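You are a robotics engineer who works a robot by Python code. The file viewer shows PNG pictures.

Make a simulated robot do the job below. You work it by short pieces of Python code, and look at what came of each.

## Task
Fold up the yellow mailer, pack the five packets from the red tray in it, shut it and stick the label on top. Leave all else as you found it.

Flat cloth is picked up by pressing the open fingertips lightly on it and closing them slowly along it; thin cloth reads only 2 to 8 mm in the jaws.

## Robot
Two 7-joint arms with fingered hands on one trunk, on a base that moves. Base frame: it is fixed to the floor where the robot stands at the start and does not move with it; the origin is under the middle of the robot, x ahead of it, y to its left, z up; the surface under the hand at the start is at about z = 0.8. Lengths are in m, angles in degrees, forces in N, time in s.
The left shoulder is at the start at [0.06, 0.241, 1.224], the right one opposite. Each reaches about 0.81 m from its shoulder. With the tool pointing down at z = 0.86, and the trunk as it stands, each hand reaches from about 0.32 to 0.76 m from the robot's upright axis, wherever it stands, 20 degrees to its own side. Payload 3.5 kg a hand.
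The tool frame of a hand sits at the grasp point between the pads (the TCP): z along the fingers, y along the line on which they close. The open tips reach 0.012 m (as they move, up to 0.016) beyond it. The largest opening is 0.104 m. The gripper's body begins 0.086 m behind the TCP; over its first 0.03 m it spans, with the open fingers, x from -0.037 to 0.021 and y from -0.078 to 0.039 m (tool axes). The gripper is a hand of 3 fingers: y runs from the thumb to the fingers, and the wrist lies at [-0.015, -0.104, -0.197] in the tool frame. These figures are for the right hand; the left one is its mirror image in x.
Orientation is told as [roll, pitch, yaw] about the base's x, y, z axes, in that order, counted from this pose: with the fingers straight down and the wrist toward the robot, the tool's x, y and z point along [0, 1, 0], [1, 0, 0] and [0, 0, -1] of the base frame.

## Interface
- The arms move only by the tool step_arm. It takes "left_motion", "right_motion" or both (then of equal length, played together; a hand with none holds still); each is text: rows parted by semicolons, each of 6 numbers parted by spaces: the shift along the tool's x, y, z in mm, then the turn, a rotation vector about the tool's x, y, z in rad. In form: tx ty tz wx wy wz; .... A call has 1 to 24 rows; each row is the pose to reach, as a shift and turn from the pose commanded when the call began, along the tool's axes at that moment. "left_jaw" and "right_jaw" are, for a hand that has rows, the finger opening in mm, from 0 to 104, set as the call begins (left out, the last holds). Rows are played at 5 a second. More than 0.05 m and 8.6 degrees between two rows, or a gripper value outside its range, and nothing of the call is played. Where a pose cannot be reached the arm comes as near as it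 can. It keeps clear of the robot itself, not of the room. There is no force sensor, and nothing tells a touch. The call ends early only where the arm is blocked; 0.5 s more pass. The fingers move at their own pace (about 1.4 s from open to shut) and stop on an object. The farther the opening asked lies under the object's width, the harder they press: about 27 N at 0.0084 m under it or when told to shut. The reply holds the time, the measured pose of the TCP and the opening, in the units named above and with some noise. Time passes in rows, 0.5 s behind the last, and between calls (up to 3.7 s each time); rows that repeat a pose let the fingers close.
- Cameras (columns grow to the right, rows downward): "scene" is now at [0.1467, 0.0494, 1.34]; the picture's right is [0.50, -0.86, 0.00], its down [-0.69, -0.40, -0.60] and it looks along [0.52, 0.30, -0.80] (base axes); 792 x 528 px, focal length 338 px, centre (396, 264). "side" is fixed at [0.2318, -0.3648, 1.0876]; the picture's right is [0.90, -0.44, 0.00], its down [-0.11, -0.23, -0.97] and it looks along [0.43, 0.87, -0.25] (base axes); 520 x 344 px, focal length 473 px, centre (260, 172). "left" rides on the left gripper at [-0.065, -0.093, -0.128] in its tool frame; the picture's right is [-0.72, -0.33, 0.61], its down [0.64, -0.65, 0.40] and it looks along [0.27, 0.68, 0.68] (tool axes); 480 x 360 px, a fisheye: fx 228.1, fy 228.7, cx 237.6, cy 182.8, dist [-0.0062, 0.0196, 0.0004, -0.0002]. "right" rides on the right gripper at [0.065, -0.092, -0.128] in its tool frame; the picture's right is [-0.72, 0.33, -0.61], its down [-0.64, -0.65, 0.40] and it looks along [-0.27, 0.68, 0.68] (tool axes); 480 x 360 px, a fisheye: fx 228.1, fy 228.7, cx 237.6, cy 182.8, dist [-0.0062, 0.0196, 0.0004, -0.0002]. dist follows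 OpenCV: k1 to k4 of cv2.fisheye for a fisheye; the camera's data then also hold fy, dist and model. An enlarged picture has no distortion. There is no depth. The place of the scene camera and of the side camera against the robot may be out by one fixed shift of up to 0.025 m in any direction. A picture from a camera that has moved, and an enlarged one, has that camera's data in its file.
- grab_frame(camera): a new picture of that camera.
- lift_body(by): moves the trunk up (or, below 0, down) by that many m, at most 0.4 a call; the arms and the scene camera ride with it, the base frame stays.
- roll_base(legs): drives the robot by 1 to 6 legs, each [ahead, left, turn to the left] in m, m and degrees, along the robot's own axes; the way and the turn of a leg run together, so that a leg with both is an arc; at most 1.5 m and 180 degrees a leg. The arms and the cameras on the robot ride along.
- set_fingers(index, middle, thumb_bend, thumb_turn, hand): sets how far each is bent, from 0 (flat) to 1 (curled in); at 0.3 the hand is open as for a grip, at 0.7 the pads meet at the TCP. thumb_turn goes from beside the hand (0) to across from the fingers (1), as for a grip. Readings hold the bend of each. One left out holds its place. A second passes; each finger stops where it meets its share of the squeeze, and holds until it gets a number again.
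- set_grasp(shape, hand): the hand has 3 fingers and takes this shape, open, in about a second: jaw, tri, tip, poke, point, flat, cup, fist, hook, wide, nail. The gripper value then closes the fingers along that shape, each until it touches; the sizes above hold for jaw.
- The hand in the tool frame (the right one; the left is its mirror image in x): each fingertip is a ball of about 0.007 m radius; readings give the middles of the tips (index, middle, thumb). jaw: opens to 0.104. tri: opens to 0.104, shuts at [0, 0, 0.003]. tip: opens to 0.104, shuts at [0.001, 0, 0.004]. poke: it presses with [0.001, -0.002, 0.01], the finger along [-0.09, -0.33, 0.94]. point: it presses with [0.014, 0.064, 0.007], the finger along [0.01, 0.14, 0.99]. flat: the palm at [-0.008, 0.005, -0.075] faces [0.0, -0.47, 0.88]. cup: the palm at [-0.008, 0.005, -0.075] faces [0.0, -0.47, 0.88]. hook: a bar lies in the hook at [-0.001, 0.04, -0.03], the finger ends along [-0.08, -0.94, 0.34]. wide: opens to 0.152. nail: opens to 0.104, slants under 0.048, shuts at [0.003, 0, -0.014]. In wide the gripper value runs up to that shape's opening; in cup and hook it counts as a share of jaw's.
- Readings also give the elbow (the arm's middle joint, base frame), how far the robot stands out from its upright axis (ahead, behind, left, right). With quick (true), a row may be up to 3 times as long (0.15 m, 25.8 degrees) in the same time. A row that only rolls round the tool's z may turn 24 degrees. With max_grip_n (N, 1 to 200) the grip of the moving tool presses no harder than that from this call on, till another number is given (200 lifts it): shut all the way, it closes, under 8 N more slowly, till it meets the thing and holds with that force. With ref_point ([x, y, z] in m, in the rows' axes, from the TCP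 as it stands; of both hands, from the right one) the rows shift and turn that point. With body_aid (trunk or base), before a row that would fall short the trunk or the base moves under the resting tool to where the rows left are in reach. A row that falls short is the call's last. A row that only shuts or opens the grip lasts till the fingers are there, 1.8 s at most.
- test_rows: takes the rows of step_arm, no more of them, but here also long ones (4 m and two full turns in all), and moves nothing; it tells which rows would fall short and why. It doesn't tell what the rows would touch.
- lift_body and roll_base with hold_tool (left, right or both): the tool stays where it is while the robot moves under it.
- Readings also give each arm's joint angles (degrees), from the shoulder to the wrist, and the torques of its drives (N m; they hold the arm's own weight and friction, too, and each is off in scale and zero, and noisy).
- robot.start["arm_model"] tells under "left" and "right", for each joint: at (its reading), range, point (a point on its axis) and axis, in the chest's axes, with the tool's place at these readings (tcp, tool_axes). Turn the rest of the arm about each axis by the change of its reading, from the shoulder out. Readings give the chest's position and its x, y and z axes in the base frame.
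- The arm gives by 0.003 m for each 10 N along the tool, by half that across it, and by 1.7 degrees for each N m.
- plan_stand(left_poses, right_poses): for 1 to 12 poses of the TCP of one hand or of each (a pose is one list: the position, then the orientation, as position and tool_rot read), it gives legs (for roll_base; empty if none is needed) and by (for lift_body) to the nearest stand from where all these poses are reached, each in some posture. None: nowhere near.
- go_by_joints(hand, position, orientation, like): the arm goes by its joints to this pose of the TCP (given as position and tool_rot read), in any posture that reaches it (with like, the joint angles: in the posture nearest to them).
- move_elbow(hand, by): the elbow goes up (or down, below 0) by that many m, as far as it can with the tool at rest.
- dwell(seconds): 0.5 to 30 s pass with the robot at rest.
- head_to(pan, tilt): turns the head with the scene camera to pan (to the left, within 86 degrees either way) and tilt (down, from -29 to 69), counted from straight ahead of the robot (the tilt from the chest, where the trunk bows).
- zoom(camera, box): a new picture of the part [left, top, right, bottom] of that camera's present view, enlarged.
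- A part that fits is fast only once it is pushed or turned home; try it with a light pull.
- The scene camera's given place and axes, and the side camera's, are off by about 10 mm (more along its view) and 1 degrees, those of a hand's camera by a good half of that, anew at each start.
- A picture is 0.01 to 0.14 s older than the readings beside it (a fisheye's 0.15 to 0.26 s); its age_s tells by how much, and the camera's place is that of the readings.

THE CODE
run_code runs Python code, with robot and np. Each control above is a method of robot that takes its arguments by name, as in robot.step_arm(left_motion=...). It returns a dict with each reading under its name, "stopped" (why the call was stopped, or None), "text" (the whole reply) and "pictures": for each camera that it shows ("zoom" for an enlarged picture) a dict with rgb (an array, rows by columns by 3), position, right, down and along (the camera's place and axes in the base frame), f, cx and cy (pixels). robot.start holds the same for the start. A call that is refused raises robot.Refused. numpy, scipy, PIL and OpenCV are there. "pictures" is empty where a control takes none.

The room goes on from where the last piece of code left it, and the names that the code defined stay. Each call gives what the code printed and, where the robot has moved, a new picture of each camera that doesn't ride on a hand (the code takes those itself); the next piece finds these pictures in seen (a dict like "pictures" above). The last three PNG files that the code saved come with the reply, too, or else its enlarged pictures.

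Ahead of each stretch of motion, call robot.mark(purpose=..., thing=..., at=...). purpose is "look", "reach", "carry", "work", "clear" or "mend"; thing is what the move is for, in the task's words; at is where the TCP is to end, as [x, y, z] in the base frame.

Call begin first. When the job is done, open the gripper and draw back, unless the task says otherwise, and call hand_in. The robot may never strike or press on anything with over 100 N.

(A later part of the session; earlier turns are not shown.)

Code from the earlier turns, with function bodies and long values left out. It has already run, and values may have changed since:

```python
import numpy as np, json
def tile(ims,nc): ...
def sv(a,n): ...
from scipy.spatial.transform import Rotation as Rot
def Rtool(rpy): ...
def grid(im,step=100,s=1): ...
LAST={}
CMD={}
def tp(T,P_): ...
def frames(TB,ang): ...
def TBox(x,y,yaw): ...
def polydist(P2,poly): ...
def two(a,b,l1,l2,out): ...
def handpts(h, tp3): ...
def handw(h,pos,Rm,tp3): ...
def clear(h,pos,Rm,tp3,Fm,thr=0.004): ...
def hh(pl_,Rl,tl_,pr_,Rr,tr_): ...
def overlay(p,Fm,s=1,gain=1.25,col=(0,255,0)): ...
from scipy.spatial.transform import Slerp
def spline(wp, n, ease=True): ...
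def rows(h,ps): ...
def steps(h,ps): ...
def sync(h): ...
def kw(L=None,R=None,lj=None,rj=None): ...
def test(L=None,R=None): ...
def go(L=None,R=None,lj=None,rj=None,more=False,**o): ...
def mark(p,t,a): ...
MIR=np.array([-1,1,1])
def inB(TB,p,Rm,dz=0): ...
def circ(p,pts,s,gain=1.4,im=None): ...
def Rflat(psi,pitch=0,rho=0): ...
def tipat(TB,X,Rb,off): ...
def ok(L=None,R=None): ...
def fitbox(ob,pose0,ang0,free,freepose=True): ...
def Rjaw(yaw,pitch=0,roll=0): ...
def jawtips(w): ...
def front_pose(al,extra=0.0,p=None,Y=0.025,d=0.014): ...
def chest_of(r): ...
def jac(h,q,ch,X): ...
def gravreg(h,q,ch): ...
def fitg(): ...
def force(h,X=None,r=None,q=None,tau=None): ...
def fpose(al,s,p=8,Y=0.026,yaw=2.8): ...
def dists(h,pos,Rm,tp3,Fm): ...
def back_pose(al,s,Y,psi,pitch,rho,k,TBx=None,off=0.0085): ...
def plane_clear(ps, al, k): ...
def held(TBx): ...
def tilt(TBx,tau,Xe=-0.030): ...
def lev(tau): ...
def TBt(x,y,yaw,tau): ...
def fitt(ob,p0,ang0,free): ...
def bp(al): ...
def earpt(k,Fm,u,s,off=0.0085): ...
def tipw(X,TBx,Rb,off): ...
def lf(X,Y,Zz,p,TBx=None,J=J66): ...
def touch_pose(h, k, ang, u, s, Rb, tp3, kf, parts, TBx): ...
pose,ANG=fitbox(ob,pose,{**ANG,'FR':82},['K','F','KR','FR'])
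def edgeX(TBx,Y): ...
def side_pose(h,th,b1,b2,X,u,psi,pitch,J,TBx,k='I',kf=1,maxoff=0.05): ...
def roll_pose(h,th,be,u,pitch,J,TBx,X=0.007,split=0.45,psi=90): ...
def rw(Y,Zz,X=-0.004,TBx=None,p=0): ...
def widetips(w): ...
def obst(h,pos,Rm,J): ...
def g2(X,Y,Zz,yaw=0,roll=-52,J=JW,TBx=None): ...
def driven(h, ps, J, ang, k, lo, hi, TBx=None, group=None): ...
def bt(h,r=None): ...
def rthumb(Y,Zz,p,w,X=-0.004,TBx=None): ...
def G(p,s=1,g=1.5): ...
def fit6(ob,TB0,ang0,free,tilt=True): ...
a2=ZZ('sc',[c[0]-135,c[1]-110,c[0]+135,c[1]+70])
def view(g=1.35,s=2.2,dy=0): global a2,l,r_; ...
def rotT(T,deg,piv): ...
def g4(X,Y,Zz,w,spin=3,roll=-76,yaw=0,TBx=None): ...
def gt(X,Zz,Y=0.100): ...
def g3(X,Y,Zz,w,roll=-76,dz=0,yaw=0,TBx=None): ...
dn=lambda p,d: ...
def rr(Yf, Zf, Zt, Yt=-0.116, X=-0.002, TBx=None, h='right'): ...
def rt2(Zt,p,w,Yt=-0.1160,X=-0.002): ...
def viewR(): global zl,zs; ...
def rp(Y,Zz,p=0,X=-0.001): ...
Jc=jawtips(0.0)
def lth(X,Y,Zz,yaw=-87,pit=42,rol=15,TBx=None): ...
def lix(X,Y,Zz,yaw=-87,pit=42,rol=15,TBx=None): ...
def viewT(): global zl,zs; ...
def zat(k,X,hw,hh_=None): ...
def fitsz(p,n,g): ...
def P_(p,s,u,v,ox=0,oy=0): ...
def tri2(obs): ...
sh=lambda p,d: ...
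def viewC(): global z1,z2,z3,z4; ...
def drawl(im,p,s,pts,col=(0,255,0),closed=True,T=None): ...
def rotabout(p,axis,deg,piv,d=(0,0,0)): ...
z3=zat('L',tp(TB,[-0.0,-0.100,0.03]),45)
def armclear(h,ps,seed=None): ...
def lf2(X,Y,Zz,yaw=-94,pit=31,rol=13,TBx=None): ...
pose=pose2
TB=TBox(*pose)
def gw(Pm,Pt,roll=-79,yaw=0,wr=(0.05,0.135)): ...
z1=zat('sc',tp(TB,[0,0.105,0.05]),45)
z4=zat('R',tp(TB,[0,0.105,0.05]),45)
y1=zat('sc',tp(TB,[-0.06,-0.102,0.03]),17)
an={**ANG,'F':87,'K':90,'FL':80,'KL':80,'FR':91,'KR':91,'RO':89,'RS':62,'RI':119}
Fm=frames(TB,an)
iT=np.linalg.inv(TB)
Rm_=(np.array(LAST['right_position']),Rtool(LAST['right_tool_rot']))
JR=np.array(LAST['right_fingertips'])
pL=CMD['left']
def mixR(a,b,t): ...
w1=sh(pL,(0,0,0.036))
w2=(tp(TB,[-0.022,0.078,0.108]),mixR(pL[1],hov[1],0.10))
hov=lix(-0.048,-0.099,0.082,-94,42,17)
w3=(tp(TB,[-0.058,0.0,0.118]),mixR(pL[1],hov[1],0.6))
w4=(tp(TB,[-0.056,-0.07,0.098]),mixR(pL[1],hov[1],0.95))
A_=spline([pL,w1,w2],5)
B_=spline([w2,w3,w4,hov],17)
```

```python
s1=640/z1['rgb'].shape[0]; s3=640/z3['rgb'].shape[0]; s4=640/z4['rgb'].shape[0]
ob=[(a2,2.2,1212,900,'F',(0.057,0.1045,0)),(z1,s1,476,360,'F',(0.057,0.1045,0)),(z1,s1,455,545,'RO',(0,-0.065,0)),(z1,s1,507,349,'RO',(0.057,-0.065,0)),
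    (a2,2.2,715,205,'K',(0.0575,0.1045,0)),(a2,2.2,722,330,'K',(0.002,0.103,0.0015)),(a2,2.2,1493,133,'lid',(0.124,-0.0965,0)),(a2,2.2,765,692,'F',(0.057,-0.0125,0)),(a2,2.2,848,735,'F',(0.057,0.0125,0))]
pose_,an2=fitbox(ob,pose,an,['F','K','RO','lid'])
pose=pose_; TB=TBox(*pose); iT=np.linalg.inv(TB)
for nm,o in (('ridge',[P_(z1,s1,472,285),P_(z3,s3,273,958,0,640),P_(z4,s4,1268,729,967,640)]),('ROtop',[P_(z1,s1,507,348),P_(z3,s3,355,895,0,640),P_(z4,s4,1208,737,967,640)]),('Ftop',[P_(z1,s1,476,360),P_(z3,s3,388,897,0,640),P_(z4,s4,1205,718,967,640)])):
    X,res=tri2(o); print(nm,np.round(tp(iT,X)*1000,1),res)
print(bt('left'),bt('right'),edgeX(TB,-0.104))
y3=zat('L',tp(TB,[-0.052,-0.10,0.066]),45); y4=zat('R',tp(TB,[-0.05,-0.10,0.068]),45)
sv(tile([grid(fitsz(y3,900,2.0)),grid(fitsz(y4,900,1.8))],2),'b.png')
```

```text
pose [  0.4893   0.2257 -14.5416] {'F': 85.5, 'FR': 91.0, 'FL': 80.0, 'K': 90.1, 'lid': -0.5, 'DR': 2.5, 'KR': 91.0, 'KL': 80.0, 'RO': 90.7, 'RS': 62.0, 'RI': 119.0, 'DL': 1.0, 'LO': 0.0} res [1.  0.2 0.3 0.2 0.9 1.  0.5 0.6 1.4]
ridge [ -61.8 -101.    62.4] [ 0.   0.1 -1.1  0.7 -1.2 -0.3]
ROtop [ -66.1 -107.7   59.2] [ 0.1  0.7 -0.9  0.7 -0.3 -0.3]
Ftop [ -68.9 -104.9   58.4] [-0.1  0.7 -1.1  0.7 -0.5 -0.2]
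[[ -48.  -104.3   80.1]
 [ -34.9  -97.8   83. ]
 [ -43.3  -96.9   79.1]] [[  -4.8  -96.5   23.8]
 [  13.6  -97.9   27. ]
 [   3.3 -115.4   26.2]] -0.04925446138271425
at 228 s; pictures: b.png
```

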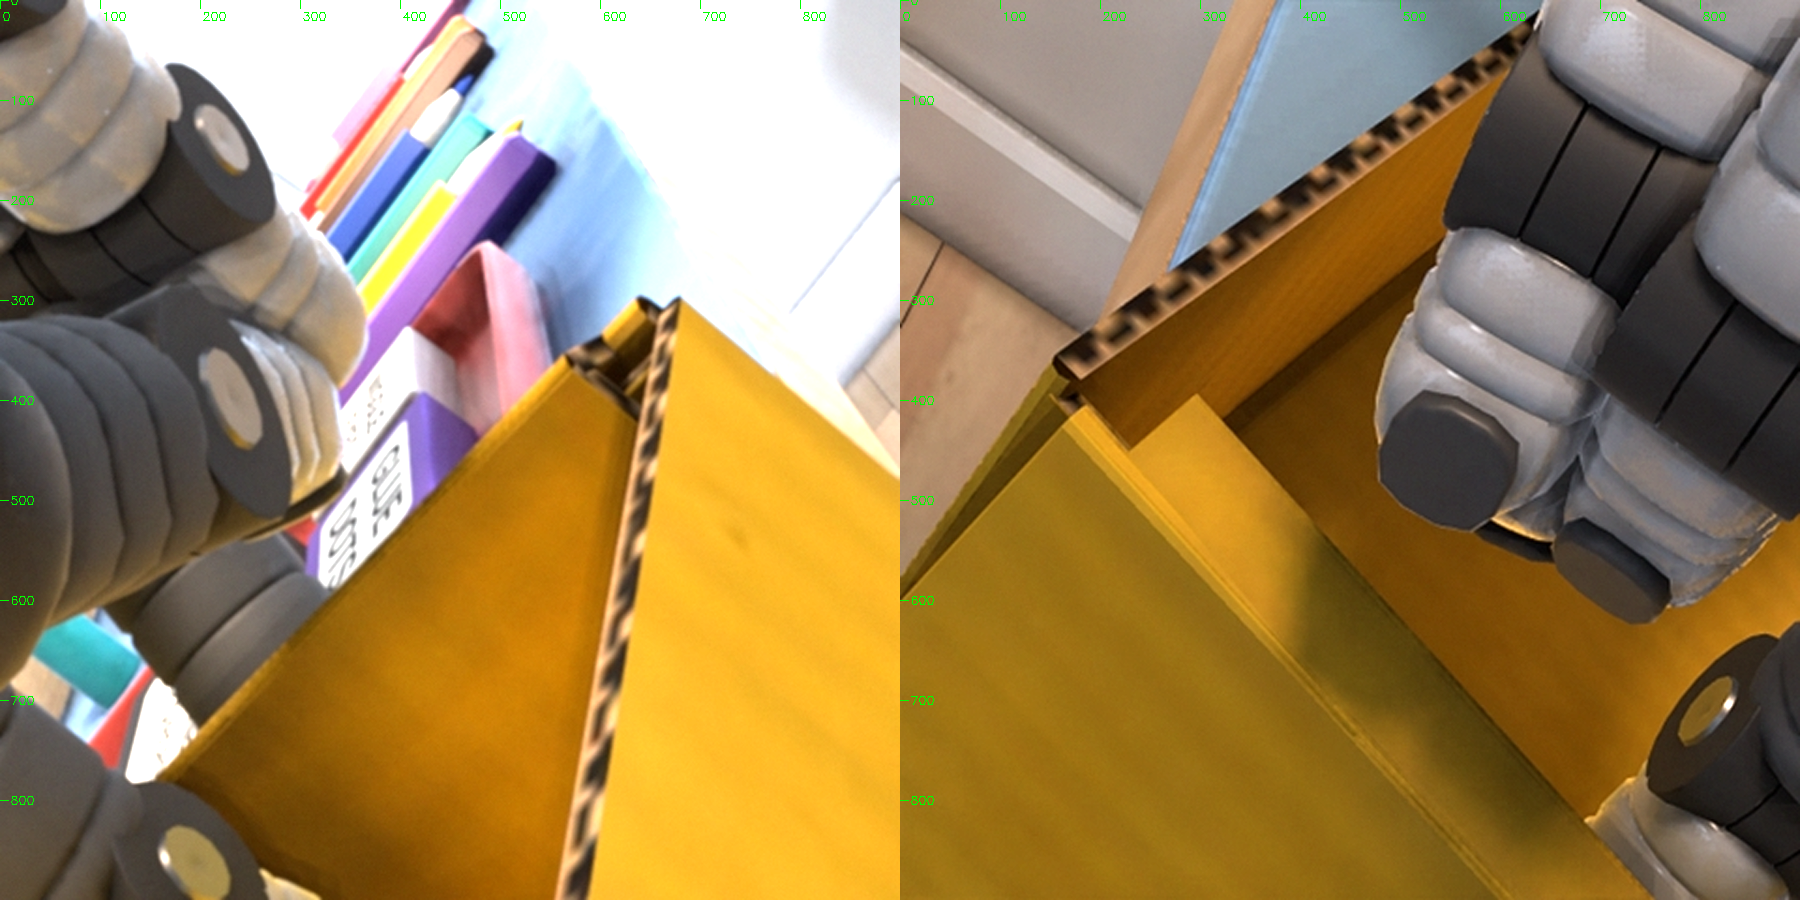

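```python
pL=CMD['left']; pR=CMD['right']; m=bt('left')[0]/1000
dx,dy=-0.0465-m[0],-0.0990-m[1]; dz=0.069-m[2]
Ls=[sh(pL,(dx*.6,dy*.65,dz*.25)),sh(pL,(dx,dy,dz*.6)),sh(pL,(dx,dy,dz))]+[sh(pL,(dx,dy+0.004*t,dz-0.022*t)) for t in (0.17,0.35,0.53,0.7,0.86,1.0)]
Rs=[pR,pR,dn(pR,0.002)]+[dn(pR,d) for d in (0.005,0.008,0.011,0.0135,0.0155,0.017)]
print(np.round([dx,dy,dz],4),[hh(*a,Jc,*Rm_,JR)[0] for a in Ls])
assert ok(Ls,Rs)
mark('work','yellow mailer',Ls[-1][0]); r=go(Ls,Rs,more=True)
print(bt('left'),bt('right'),force('left'),force('right'))
print(r['text'][:300])
cp=tp(TB,[-0.061,-0.104,0.058]); viewC()
```

```text
[ 0.0015  0.0053 -0.0111] [6, 5, 5, 5, 4, 4, 4, 3, 4]
t 230.5 stopped: None
left: p[0.4267, 0.1515, 0.8641] r[17.4, -43.7, -103.3] w0.0 b[0.63, 0.72, 0.71, 1.0] q[63.8, 26.1, -98.3, 76.9, -7.4, 43.6, 45.9] dev mm [-0.5 -1.6 15.6] deg [-1.7  0.1 -0.3]
   tips(tool) [[-0.0071, 0.0077, 0.0056], [0.0113, -0.0003, 0.0026], [-0.0004, -0.0022, 0.0024]] tau [1.89, 1.49, -3.98, -2.47, -2.95, -2.26, -0.45] elbow [0.2524, 0.5288, 1.0709]
right: p[0.4653, 0.122, 0.827] r[-0.5, -0.5, 83.6] w0.0083 b[0.7, 0.71, 0.66, 1.0] q[40.7, 36.8, -55.7, 103.1, 62.8, -58.8, -24.9] dev mm [ 1.1 -1.9 14. ] deg [ 0.4 -0.6 -0. ]
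   tips(tool) [[0.0057, 0.0094, 0.0024], [-0.0114, 0.0072, 0.0027], [0.0021, -0.0088, 0.002]] tau [2.73, 1.85, -2.98, -0.85, -0.63, -0.47, 0.01] elbow [0.3217, -0.222, 1.0235]
[[-46.8 -98.3  63.5]
 [-30.4 -86.4  64. ]
 [-41.6 -87.6  60.3]] [[  -4.1  -97.9   24.1]
 [  13.1  -97.6   24. ]
 [   2.  -115.4   24.4]] [-0.5  5.3 26.7] [-1.2 -8.6 27. ]
t: 230.5
left_position: [0.4267, 0.1515, 0.8641]
left_tool_rot: [17.4, -43.7, -103.3]
left_gripper_width: 0.0
left_shape: wide
left_bend: [0.63, 0.72, 0.71, 1.0]
left_fingertips: [[-0.0071, 0.0077, 0.0056], [0.0113, -0.0003, 0.0026], [-0.0004, -0.0022, 0.0024]]
left_joint angles: [63.8, 26.1, -98.3,
at 231 s; pictures: scene, side, a.png, b.png
```

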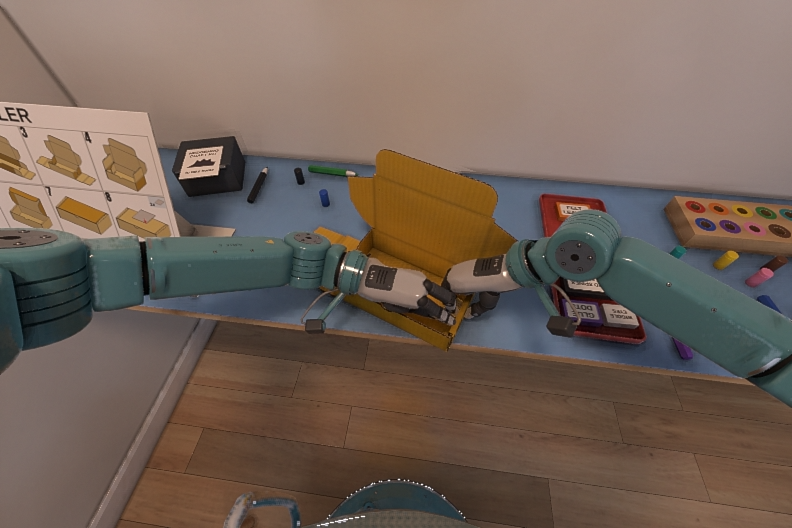

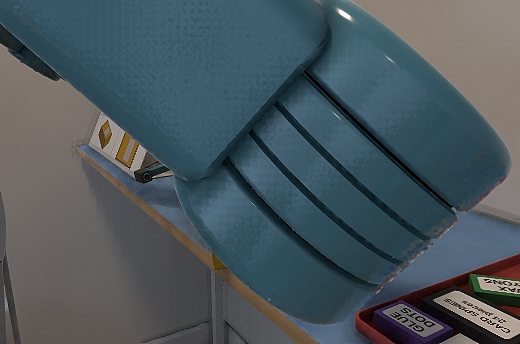

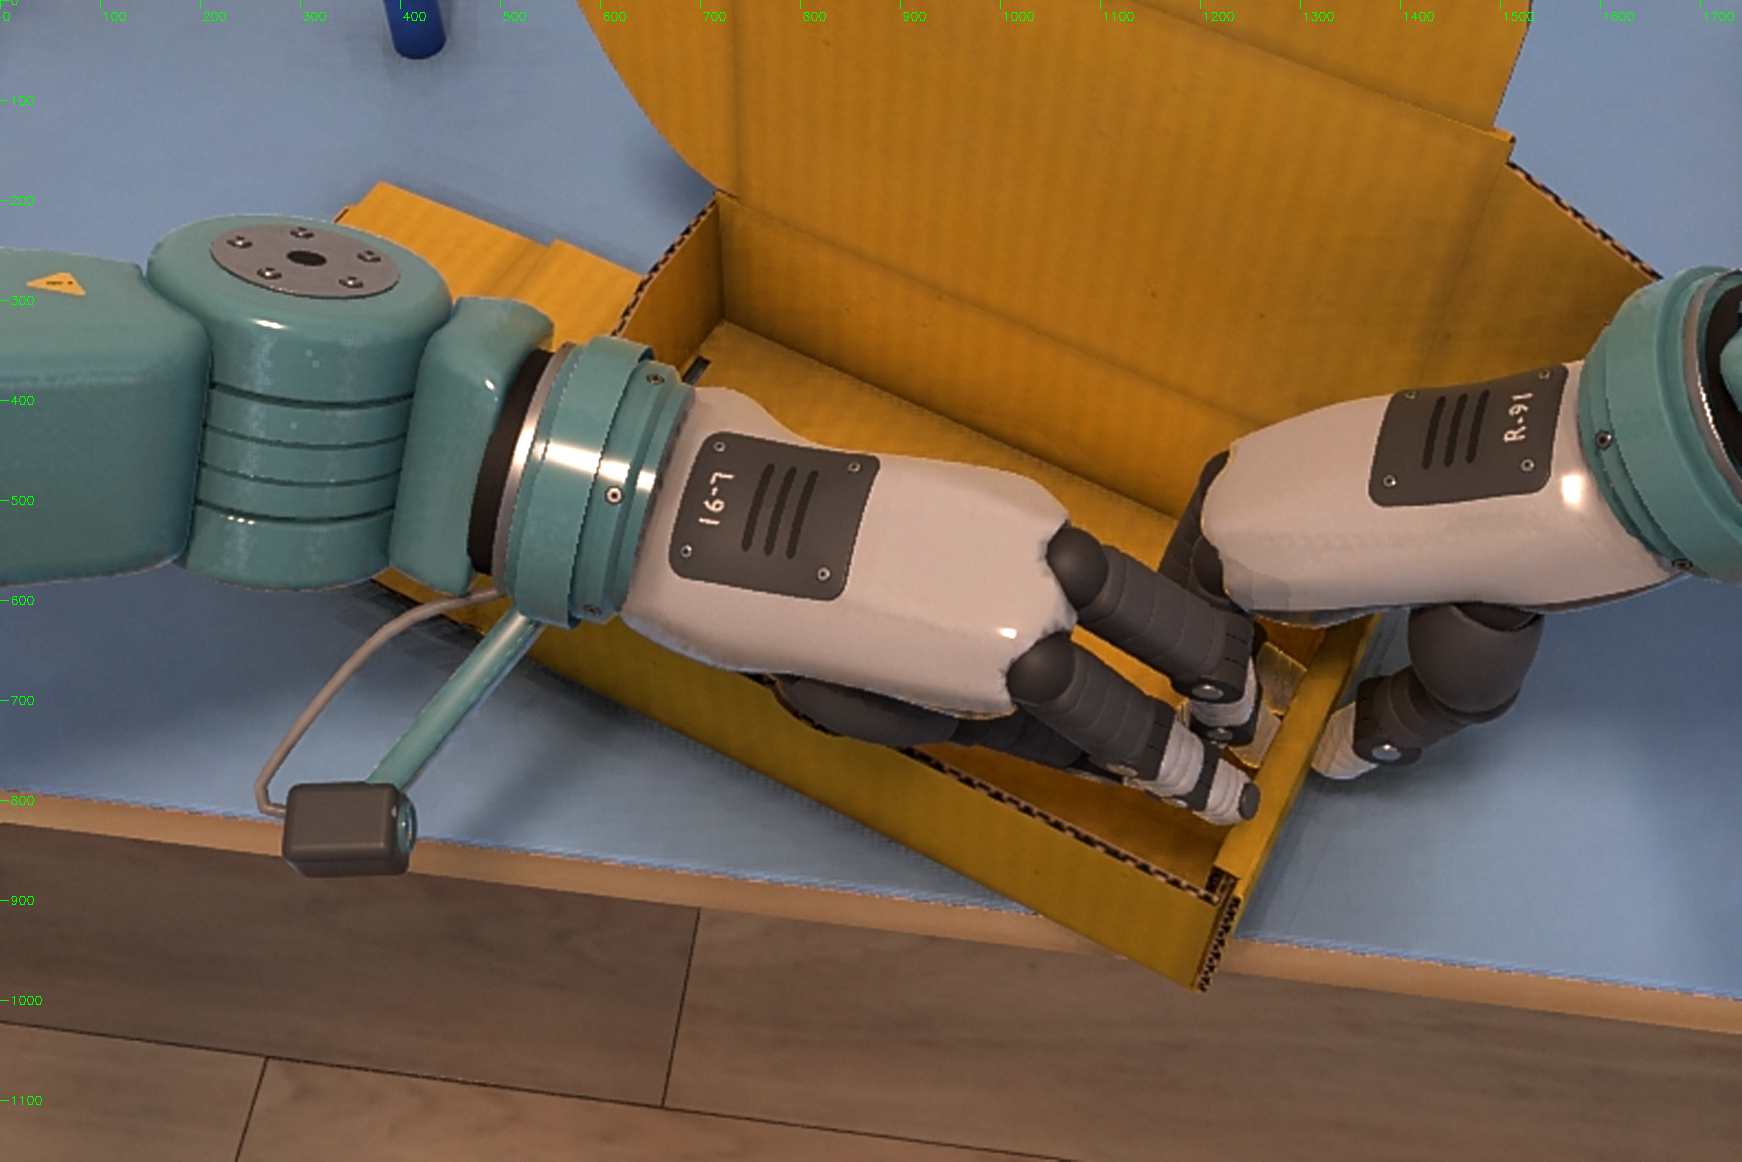

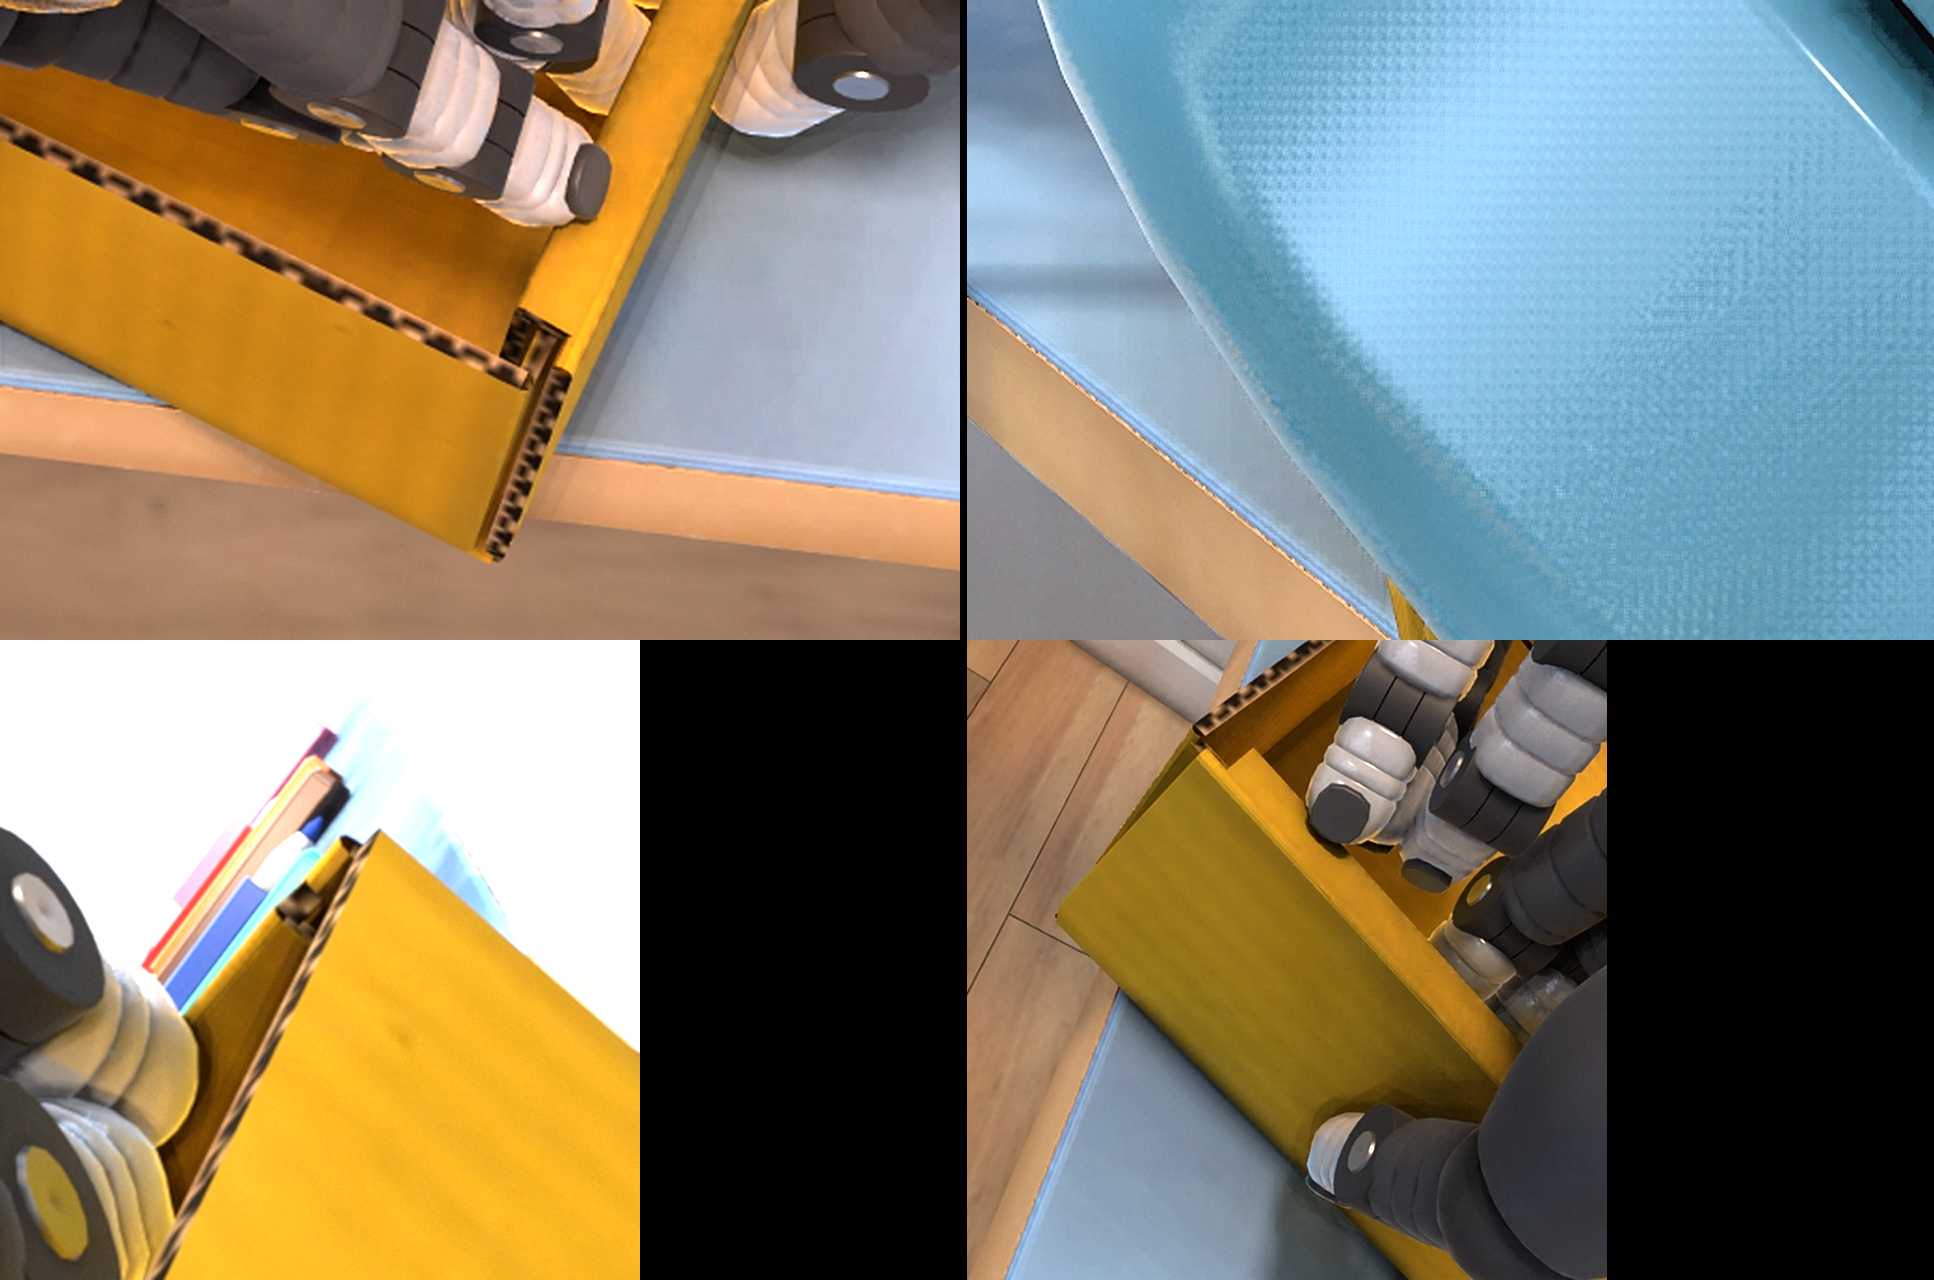

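```python
s1=640/z1['rgb'].shape[0]; s3=640/z3['rgb'].shape[0]; s4=640/z4['rgb'].shape[0]
for nm,o in (('ridge',[P_(z1,s1,515,308),P_(z3,s3,277,912,0,640),P_(z4,s4,1252,748,967,640)]),('ROtop',[P_(z1,s1,560,372),P_(z3,s3,345,838,0,640),P_(z4,s4,1203,750,967,640)])):
    X,res=tri2(o); print(nm,np.round(tp(iT,X)*1000,1),res)
def corner3(cpt):
    global y1,y3,y4
    y1=zat('sc',cpt,9); y3=zat('L',cpt,18); y4=zat('R',cpt,22)
    sv(tile([grid(fitsz(y1,440,1.9)),grid(fitsz(y3,440,2.0)),grid(fitsz(y4,440,1.9))],3),'b.png')
corner3(tp(TB,[-0.061,-0.106,0.058]))
print(bt('left'))
```

```text
ridge [ -61.8 -102.3   61.9] [ 0.6 -0.3 -0.2  0.8 -0.6 -0.8]
ROtop [ -66.1 -109.6   60.8] [ 0.4 -0.5 -0.2  0.7 -0.8 -0.7]
[[-46.8 -98.3  63.5]
 [-30.4 -86.4  64. ]
 [-41.6 -87.6  60.3]]
at 231 s; pictures: b.png
```

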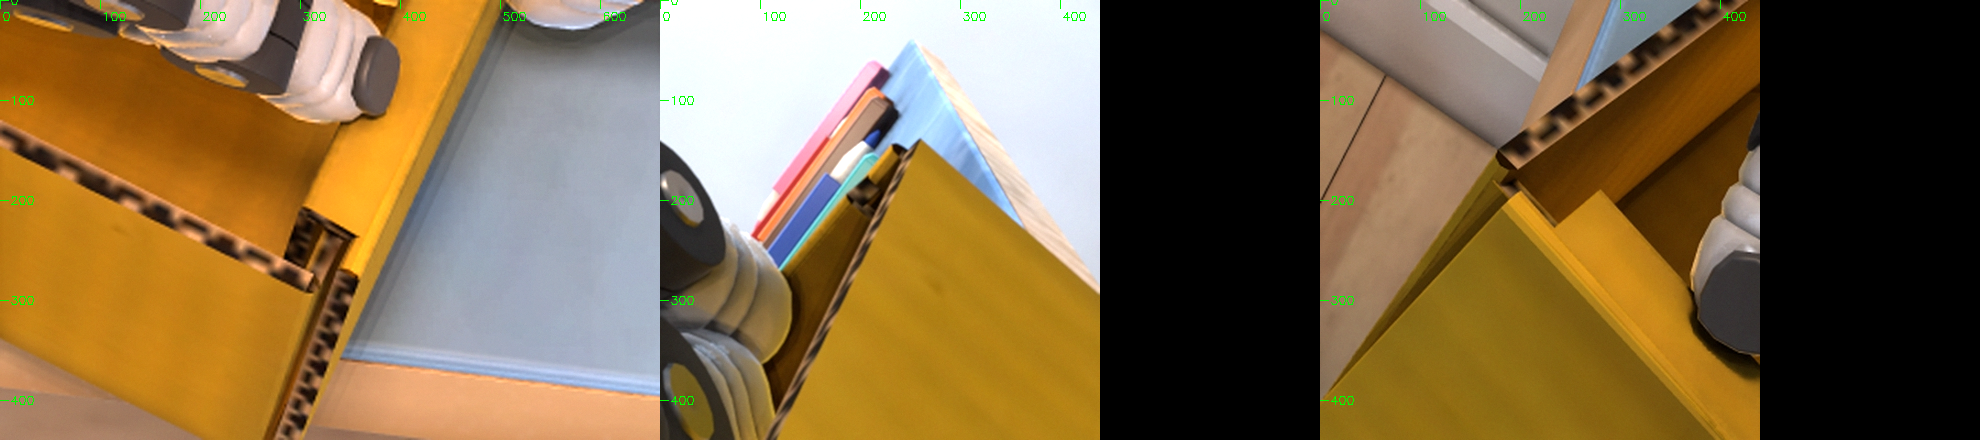

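```python
pL=CMD['left']; pR=CMD['right']
Ls=[sh(pL,(0,0,-d)) for d in (0.002,0.004,0.006)]; Rs=[sh(pR,(0,0.001*i,-d)) for i,d in enumerate((0.002,0.004,0.005))]
mark('work','yellow mailer',Ls[-1][0]); r=go(Ls,Rs,more=True)
print(bt('left'),bt('right'),force('left'),force('right'))
viewC()
```

```text
t 231.7 stopped: None
left: p[0.4261, 0.1509, 0.8614] r[17.4, -44.1, -103.3] w0.0 b[0.62, 0.72, 0.73, 1.0] q[63.2, 25.7, -98.0, 75.8, -7.2, 44.3, 45.5] dev mm [-1.1 -2.2 18.9] deg [-2.1  0.2 -0.3]
   tips(tool) [[-0.0069, 0.0093, 0.0061], [0.0113, -0.0003, 0.0026], [-0.001, -0.0025, 0.0015]] tau [-0.72, 2.28, -7.02, -3.36, -4.07, -3.01, -0.55] elbow [0.2508, 0.5265, 1.0671]
right: p[0.4661, 0.123, 0.8233] r[-0.5, -0.5, 83.7] w0.009 b[0.71, 0.71, 0.66, 1.0] q[40.7, 36.4, -55.9, 102.4, 62.7, -58.5, -25.3] dev mm [ 1.4 -2.9 15.3] deg [ 0.4 -0.6  0.1]
   tips(tool) [[0.0058, 0.0071, 0.0017], [-0.0109, 0.0054, 0.0007], [0.002, -0.0113, 0.0016]] tau [2.86, 1.27, -2.74, -1.99, -1.04, -0.22, -0.02] elbow [0.3212, -0.2197, 1.0206]
[[ -46.9 -100.5   61.7]
 [ -30.8  -87.2   61.3]
 [ -42.9  -87.7   57.9]] [[  -3.4  -99.    21.1]
 [  13.4  -98.3   22.2]
 [   3.  -116.7   21.1]] [ 0.7  6.2 34.1] [ -3.7 -10.4  30.2]
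at 232 s; pictures: scene, side, a.png, b.png
```

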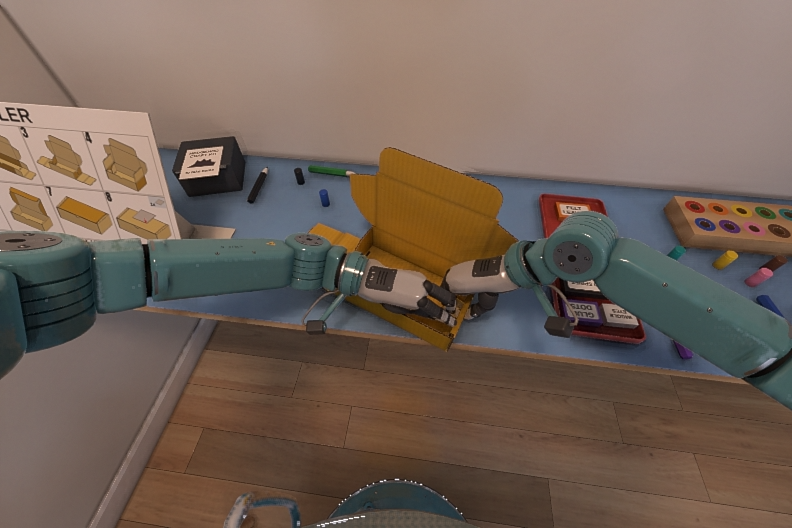

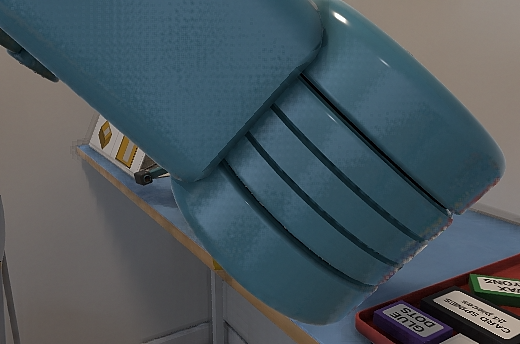

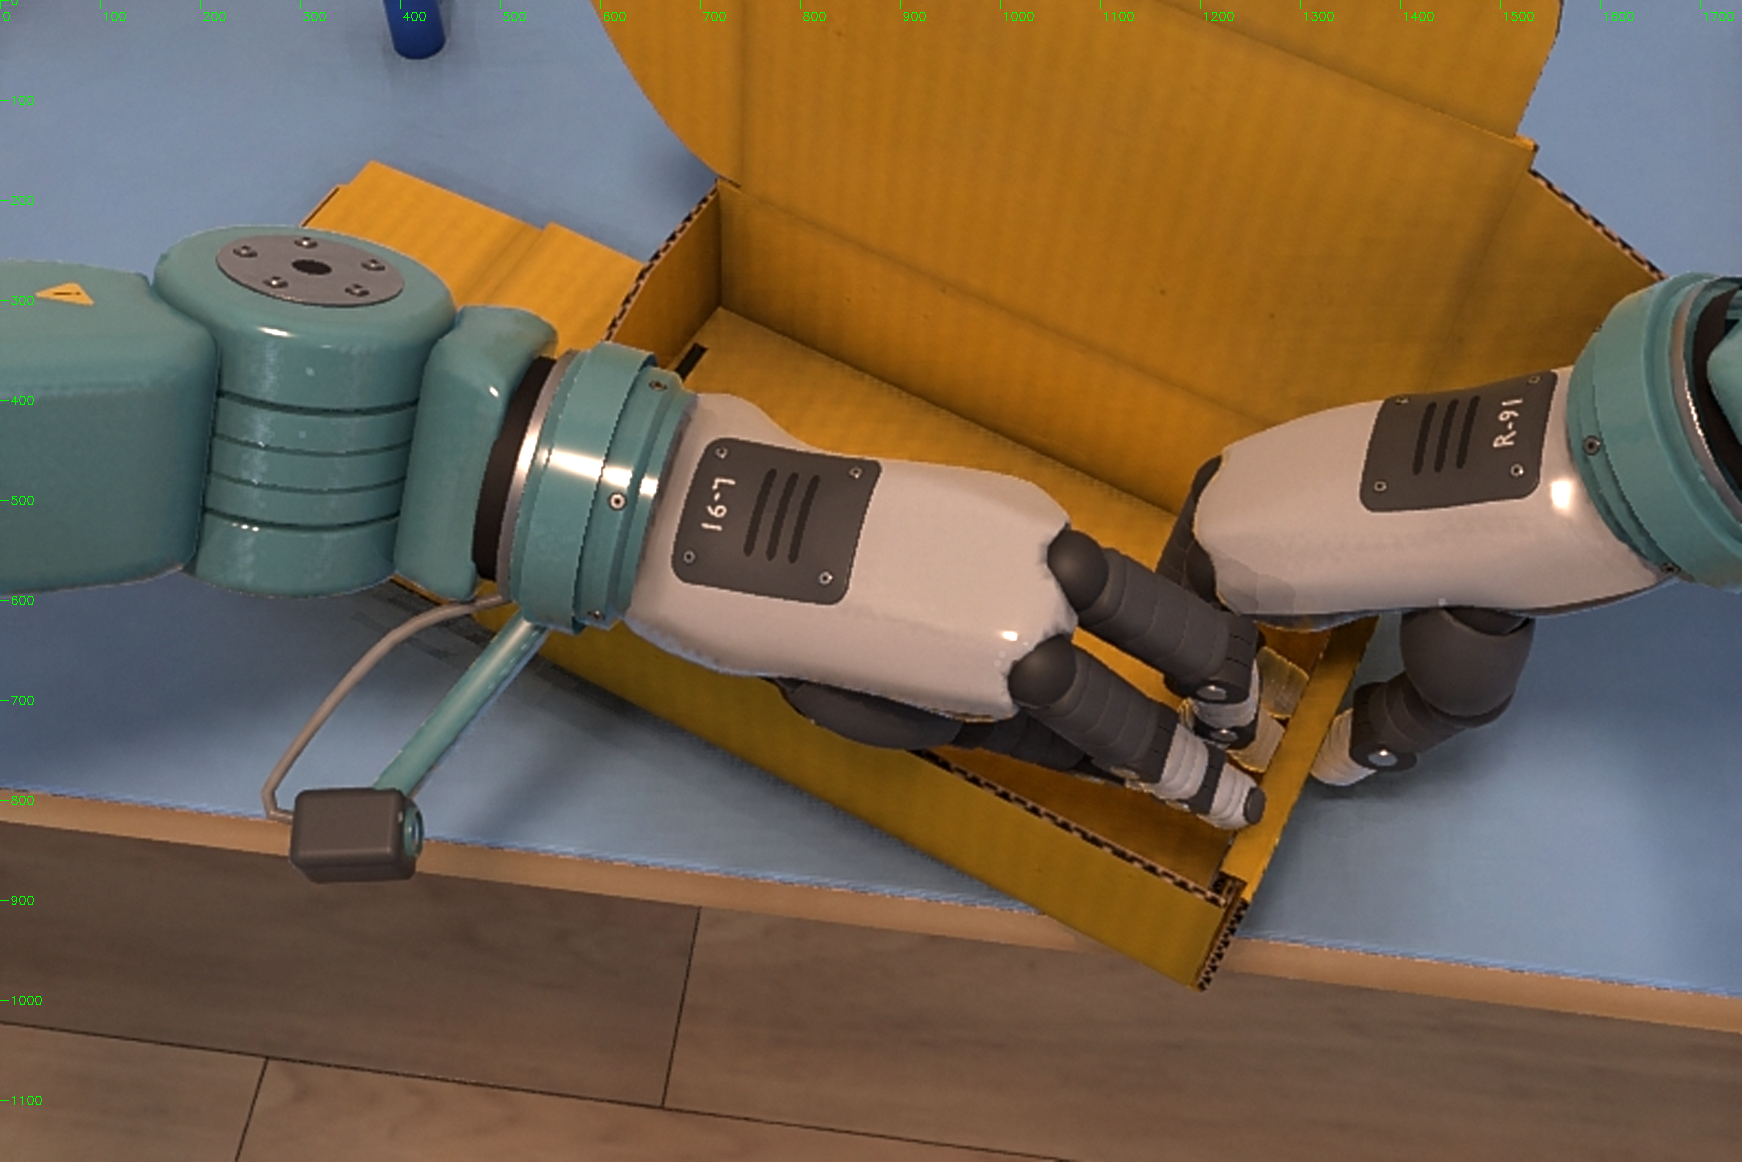

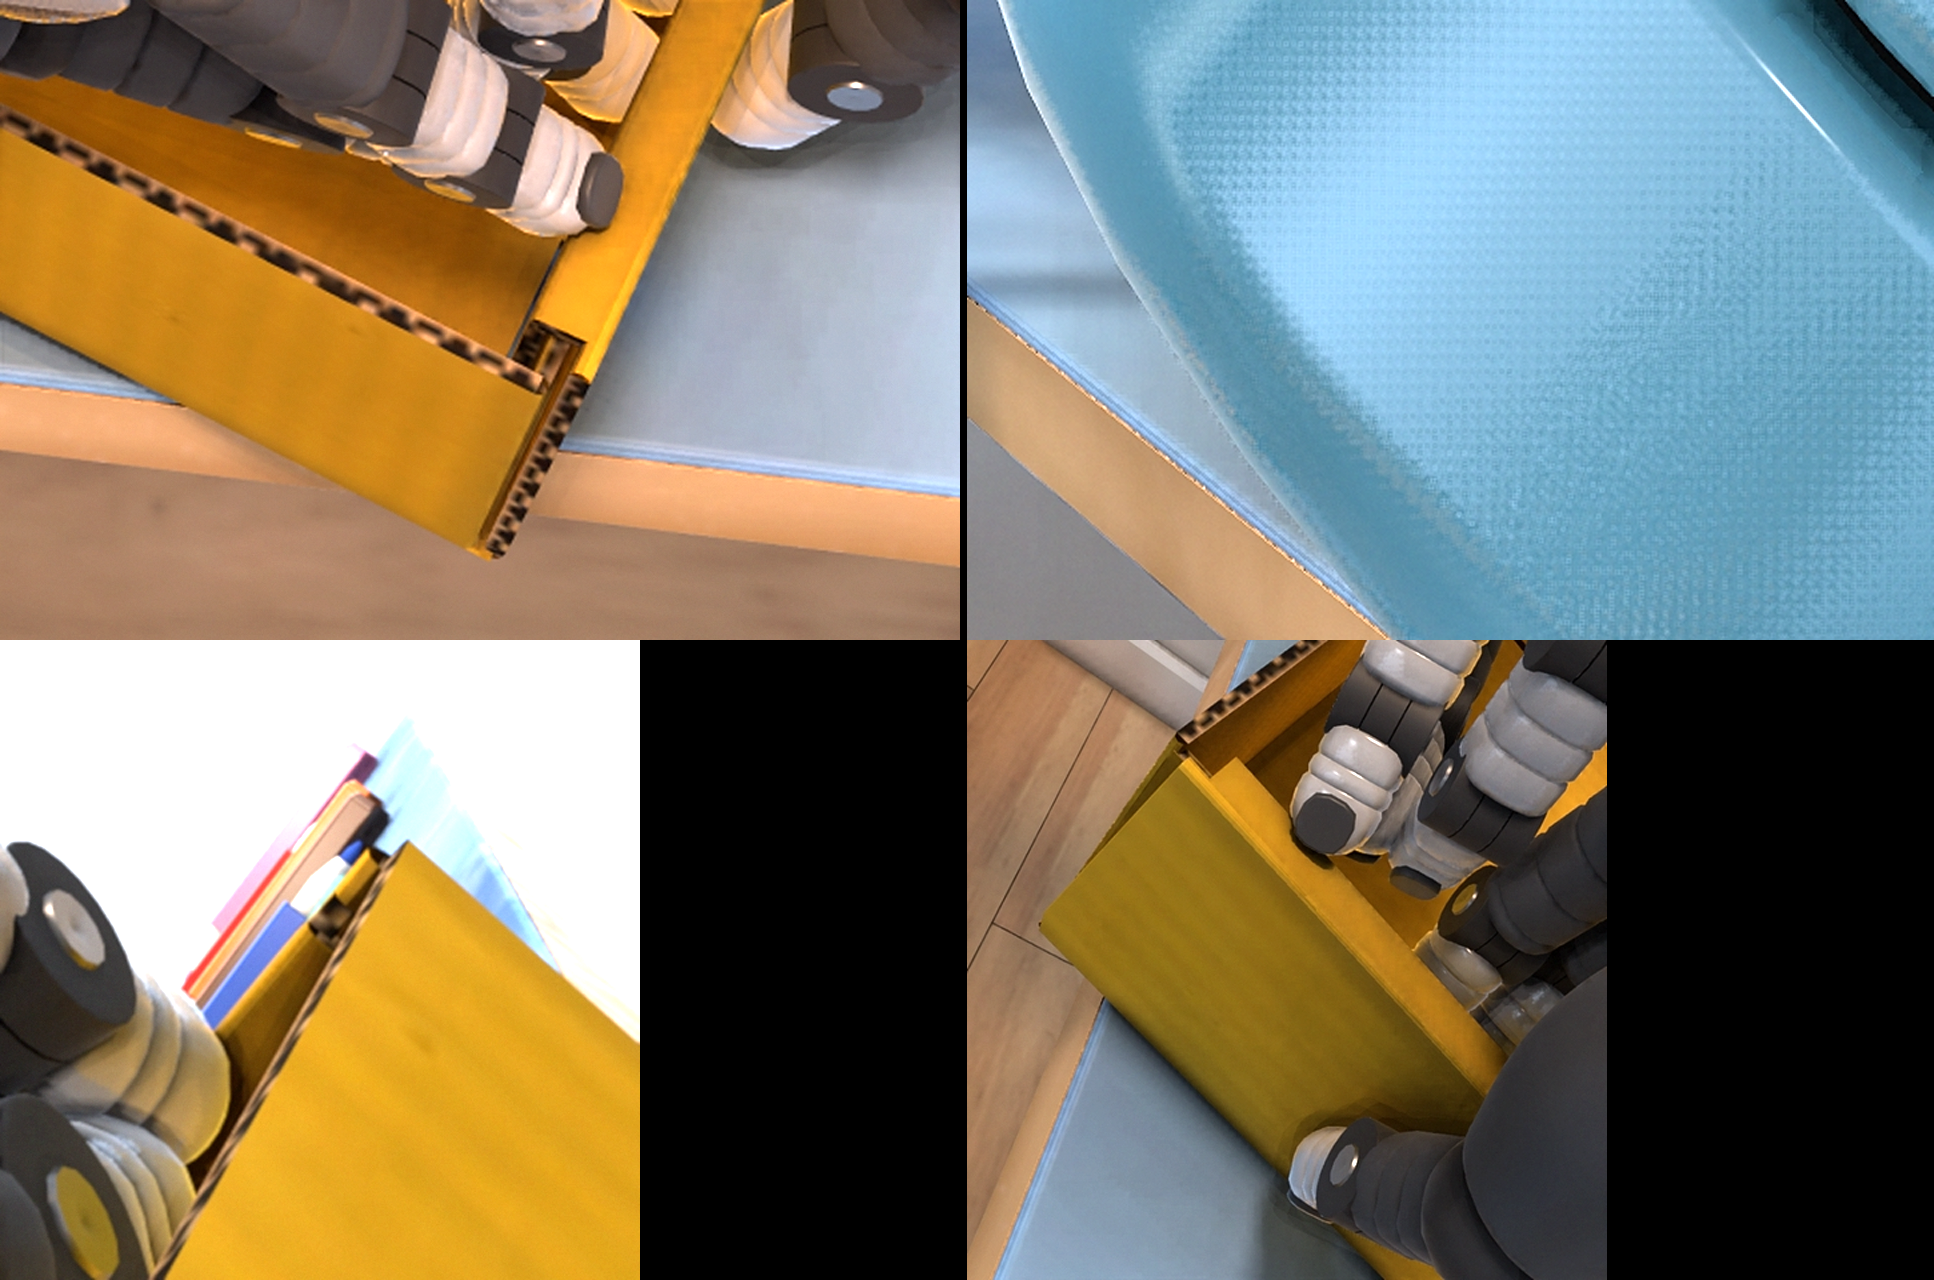

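```python
def ridge(o1,o2):
    s1=640/z1['rgb'].shape[0]; s3=640/z3['rgb'].shape[0]; s4=640/z4['rgb'].shape[0]; out=[]
    for nm,o in (('ridge',o1),('ROtop',o2)):
        X,res=tri2([P_(z1,s1,*o[0]),P_(z3,s3,*o[1],0,640),P_(z4,s4,*o[2],967,640)]); print(nm,np.round(tp(iT,X)*1000,1),res)
ridge([(535,320),(309,925),(1236,758)],[(580,378),(368,850),(1185,757)])
print(r['text'][-700:]); print([k for k in r])
corner3(tp(TB,[-0.061,-0.108,0.058]))
y1=zat('sc',tp(TB,[-0.04,-0.104,0.03]),22); sv(grid(fitsz(y1,1000,1.9)),'a.png')
```

```text
ridge [ -61.2 -104.8   59.7] [ 0.2 -0.5 -0.3  0.5 -0.9 -0.5]
ROtop [ -65.4 -112.    59.2] [ 0.1 -0.3 -0.3  0.3 -0.6 -0.2]
, 1.0]
right_fingertips: [[0.0058, 0.0071, 0.0017], [-0.0109, 0.0054, 0.0007], [0.002, -0.0113, 0.0016]]
right_joint angles: [40.7, 36.4, -55.9, 102.4, 62.7, -58.5, -25.3]
right_joint torques: [2.86, 1.27, -2.74, -1.99, -1.04, -0.22, -0.02]
right_elbow: [0.3212, -0.2197, 1.0206]
left joints allow a turn about the tool's z of: [220.0, -150.0]
right joints allow a turn about the tool's z of: [130.0, -160.0]
trunk travel left (down, up): [-0.32, 0.434]
robot x, y, heading: [0.0282, 0.1278, 11.0]
stands out: [0.494, 0.24, 0.415, 0.475]
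chest position: [0.0656, 0.1375, 1.2262]
chest axes: [[0.9757, 0.1911, -0.1076], [-0.1922, 0.9814, -0.0001], [0.1056, 0.0208, 0.9942]]
head pan, tilt: [2.1, 53.9]
['stopped', 'text', 't', 'left_position', 'left_tool_rot', 'left_gripper_width', 'left_shape', 'left_bend', 'left_fingertips', 'left_joint angles', 'left_joint torques', 'left_elbow', 'right_position', 'right_tool_rot', 'right_gripper_width', 'right_shape', 'right_bend', 'right_fingertips', 'right_joint angles', 'right_joint torques', 'right_elbow', "left joints allow a turn about the tool's z of", "right joints allow a turn about the tool's z of", 'trunk travel left (down, up)', 'robot x, y, heading', 'stands out', 'chest position', 'chest axes', 'head pan, tilt', 'pictures']
at 232 s; pictures: b.png, a.png
```

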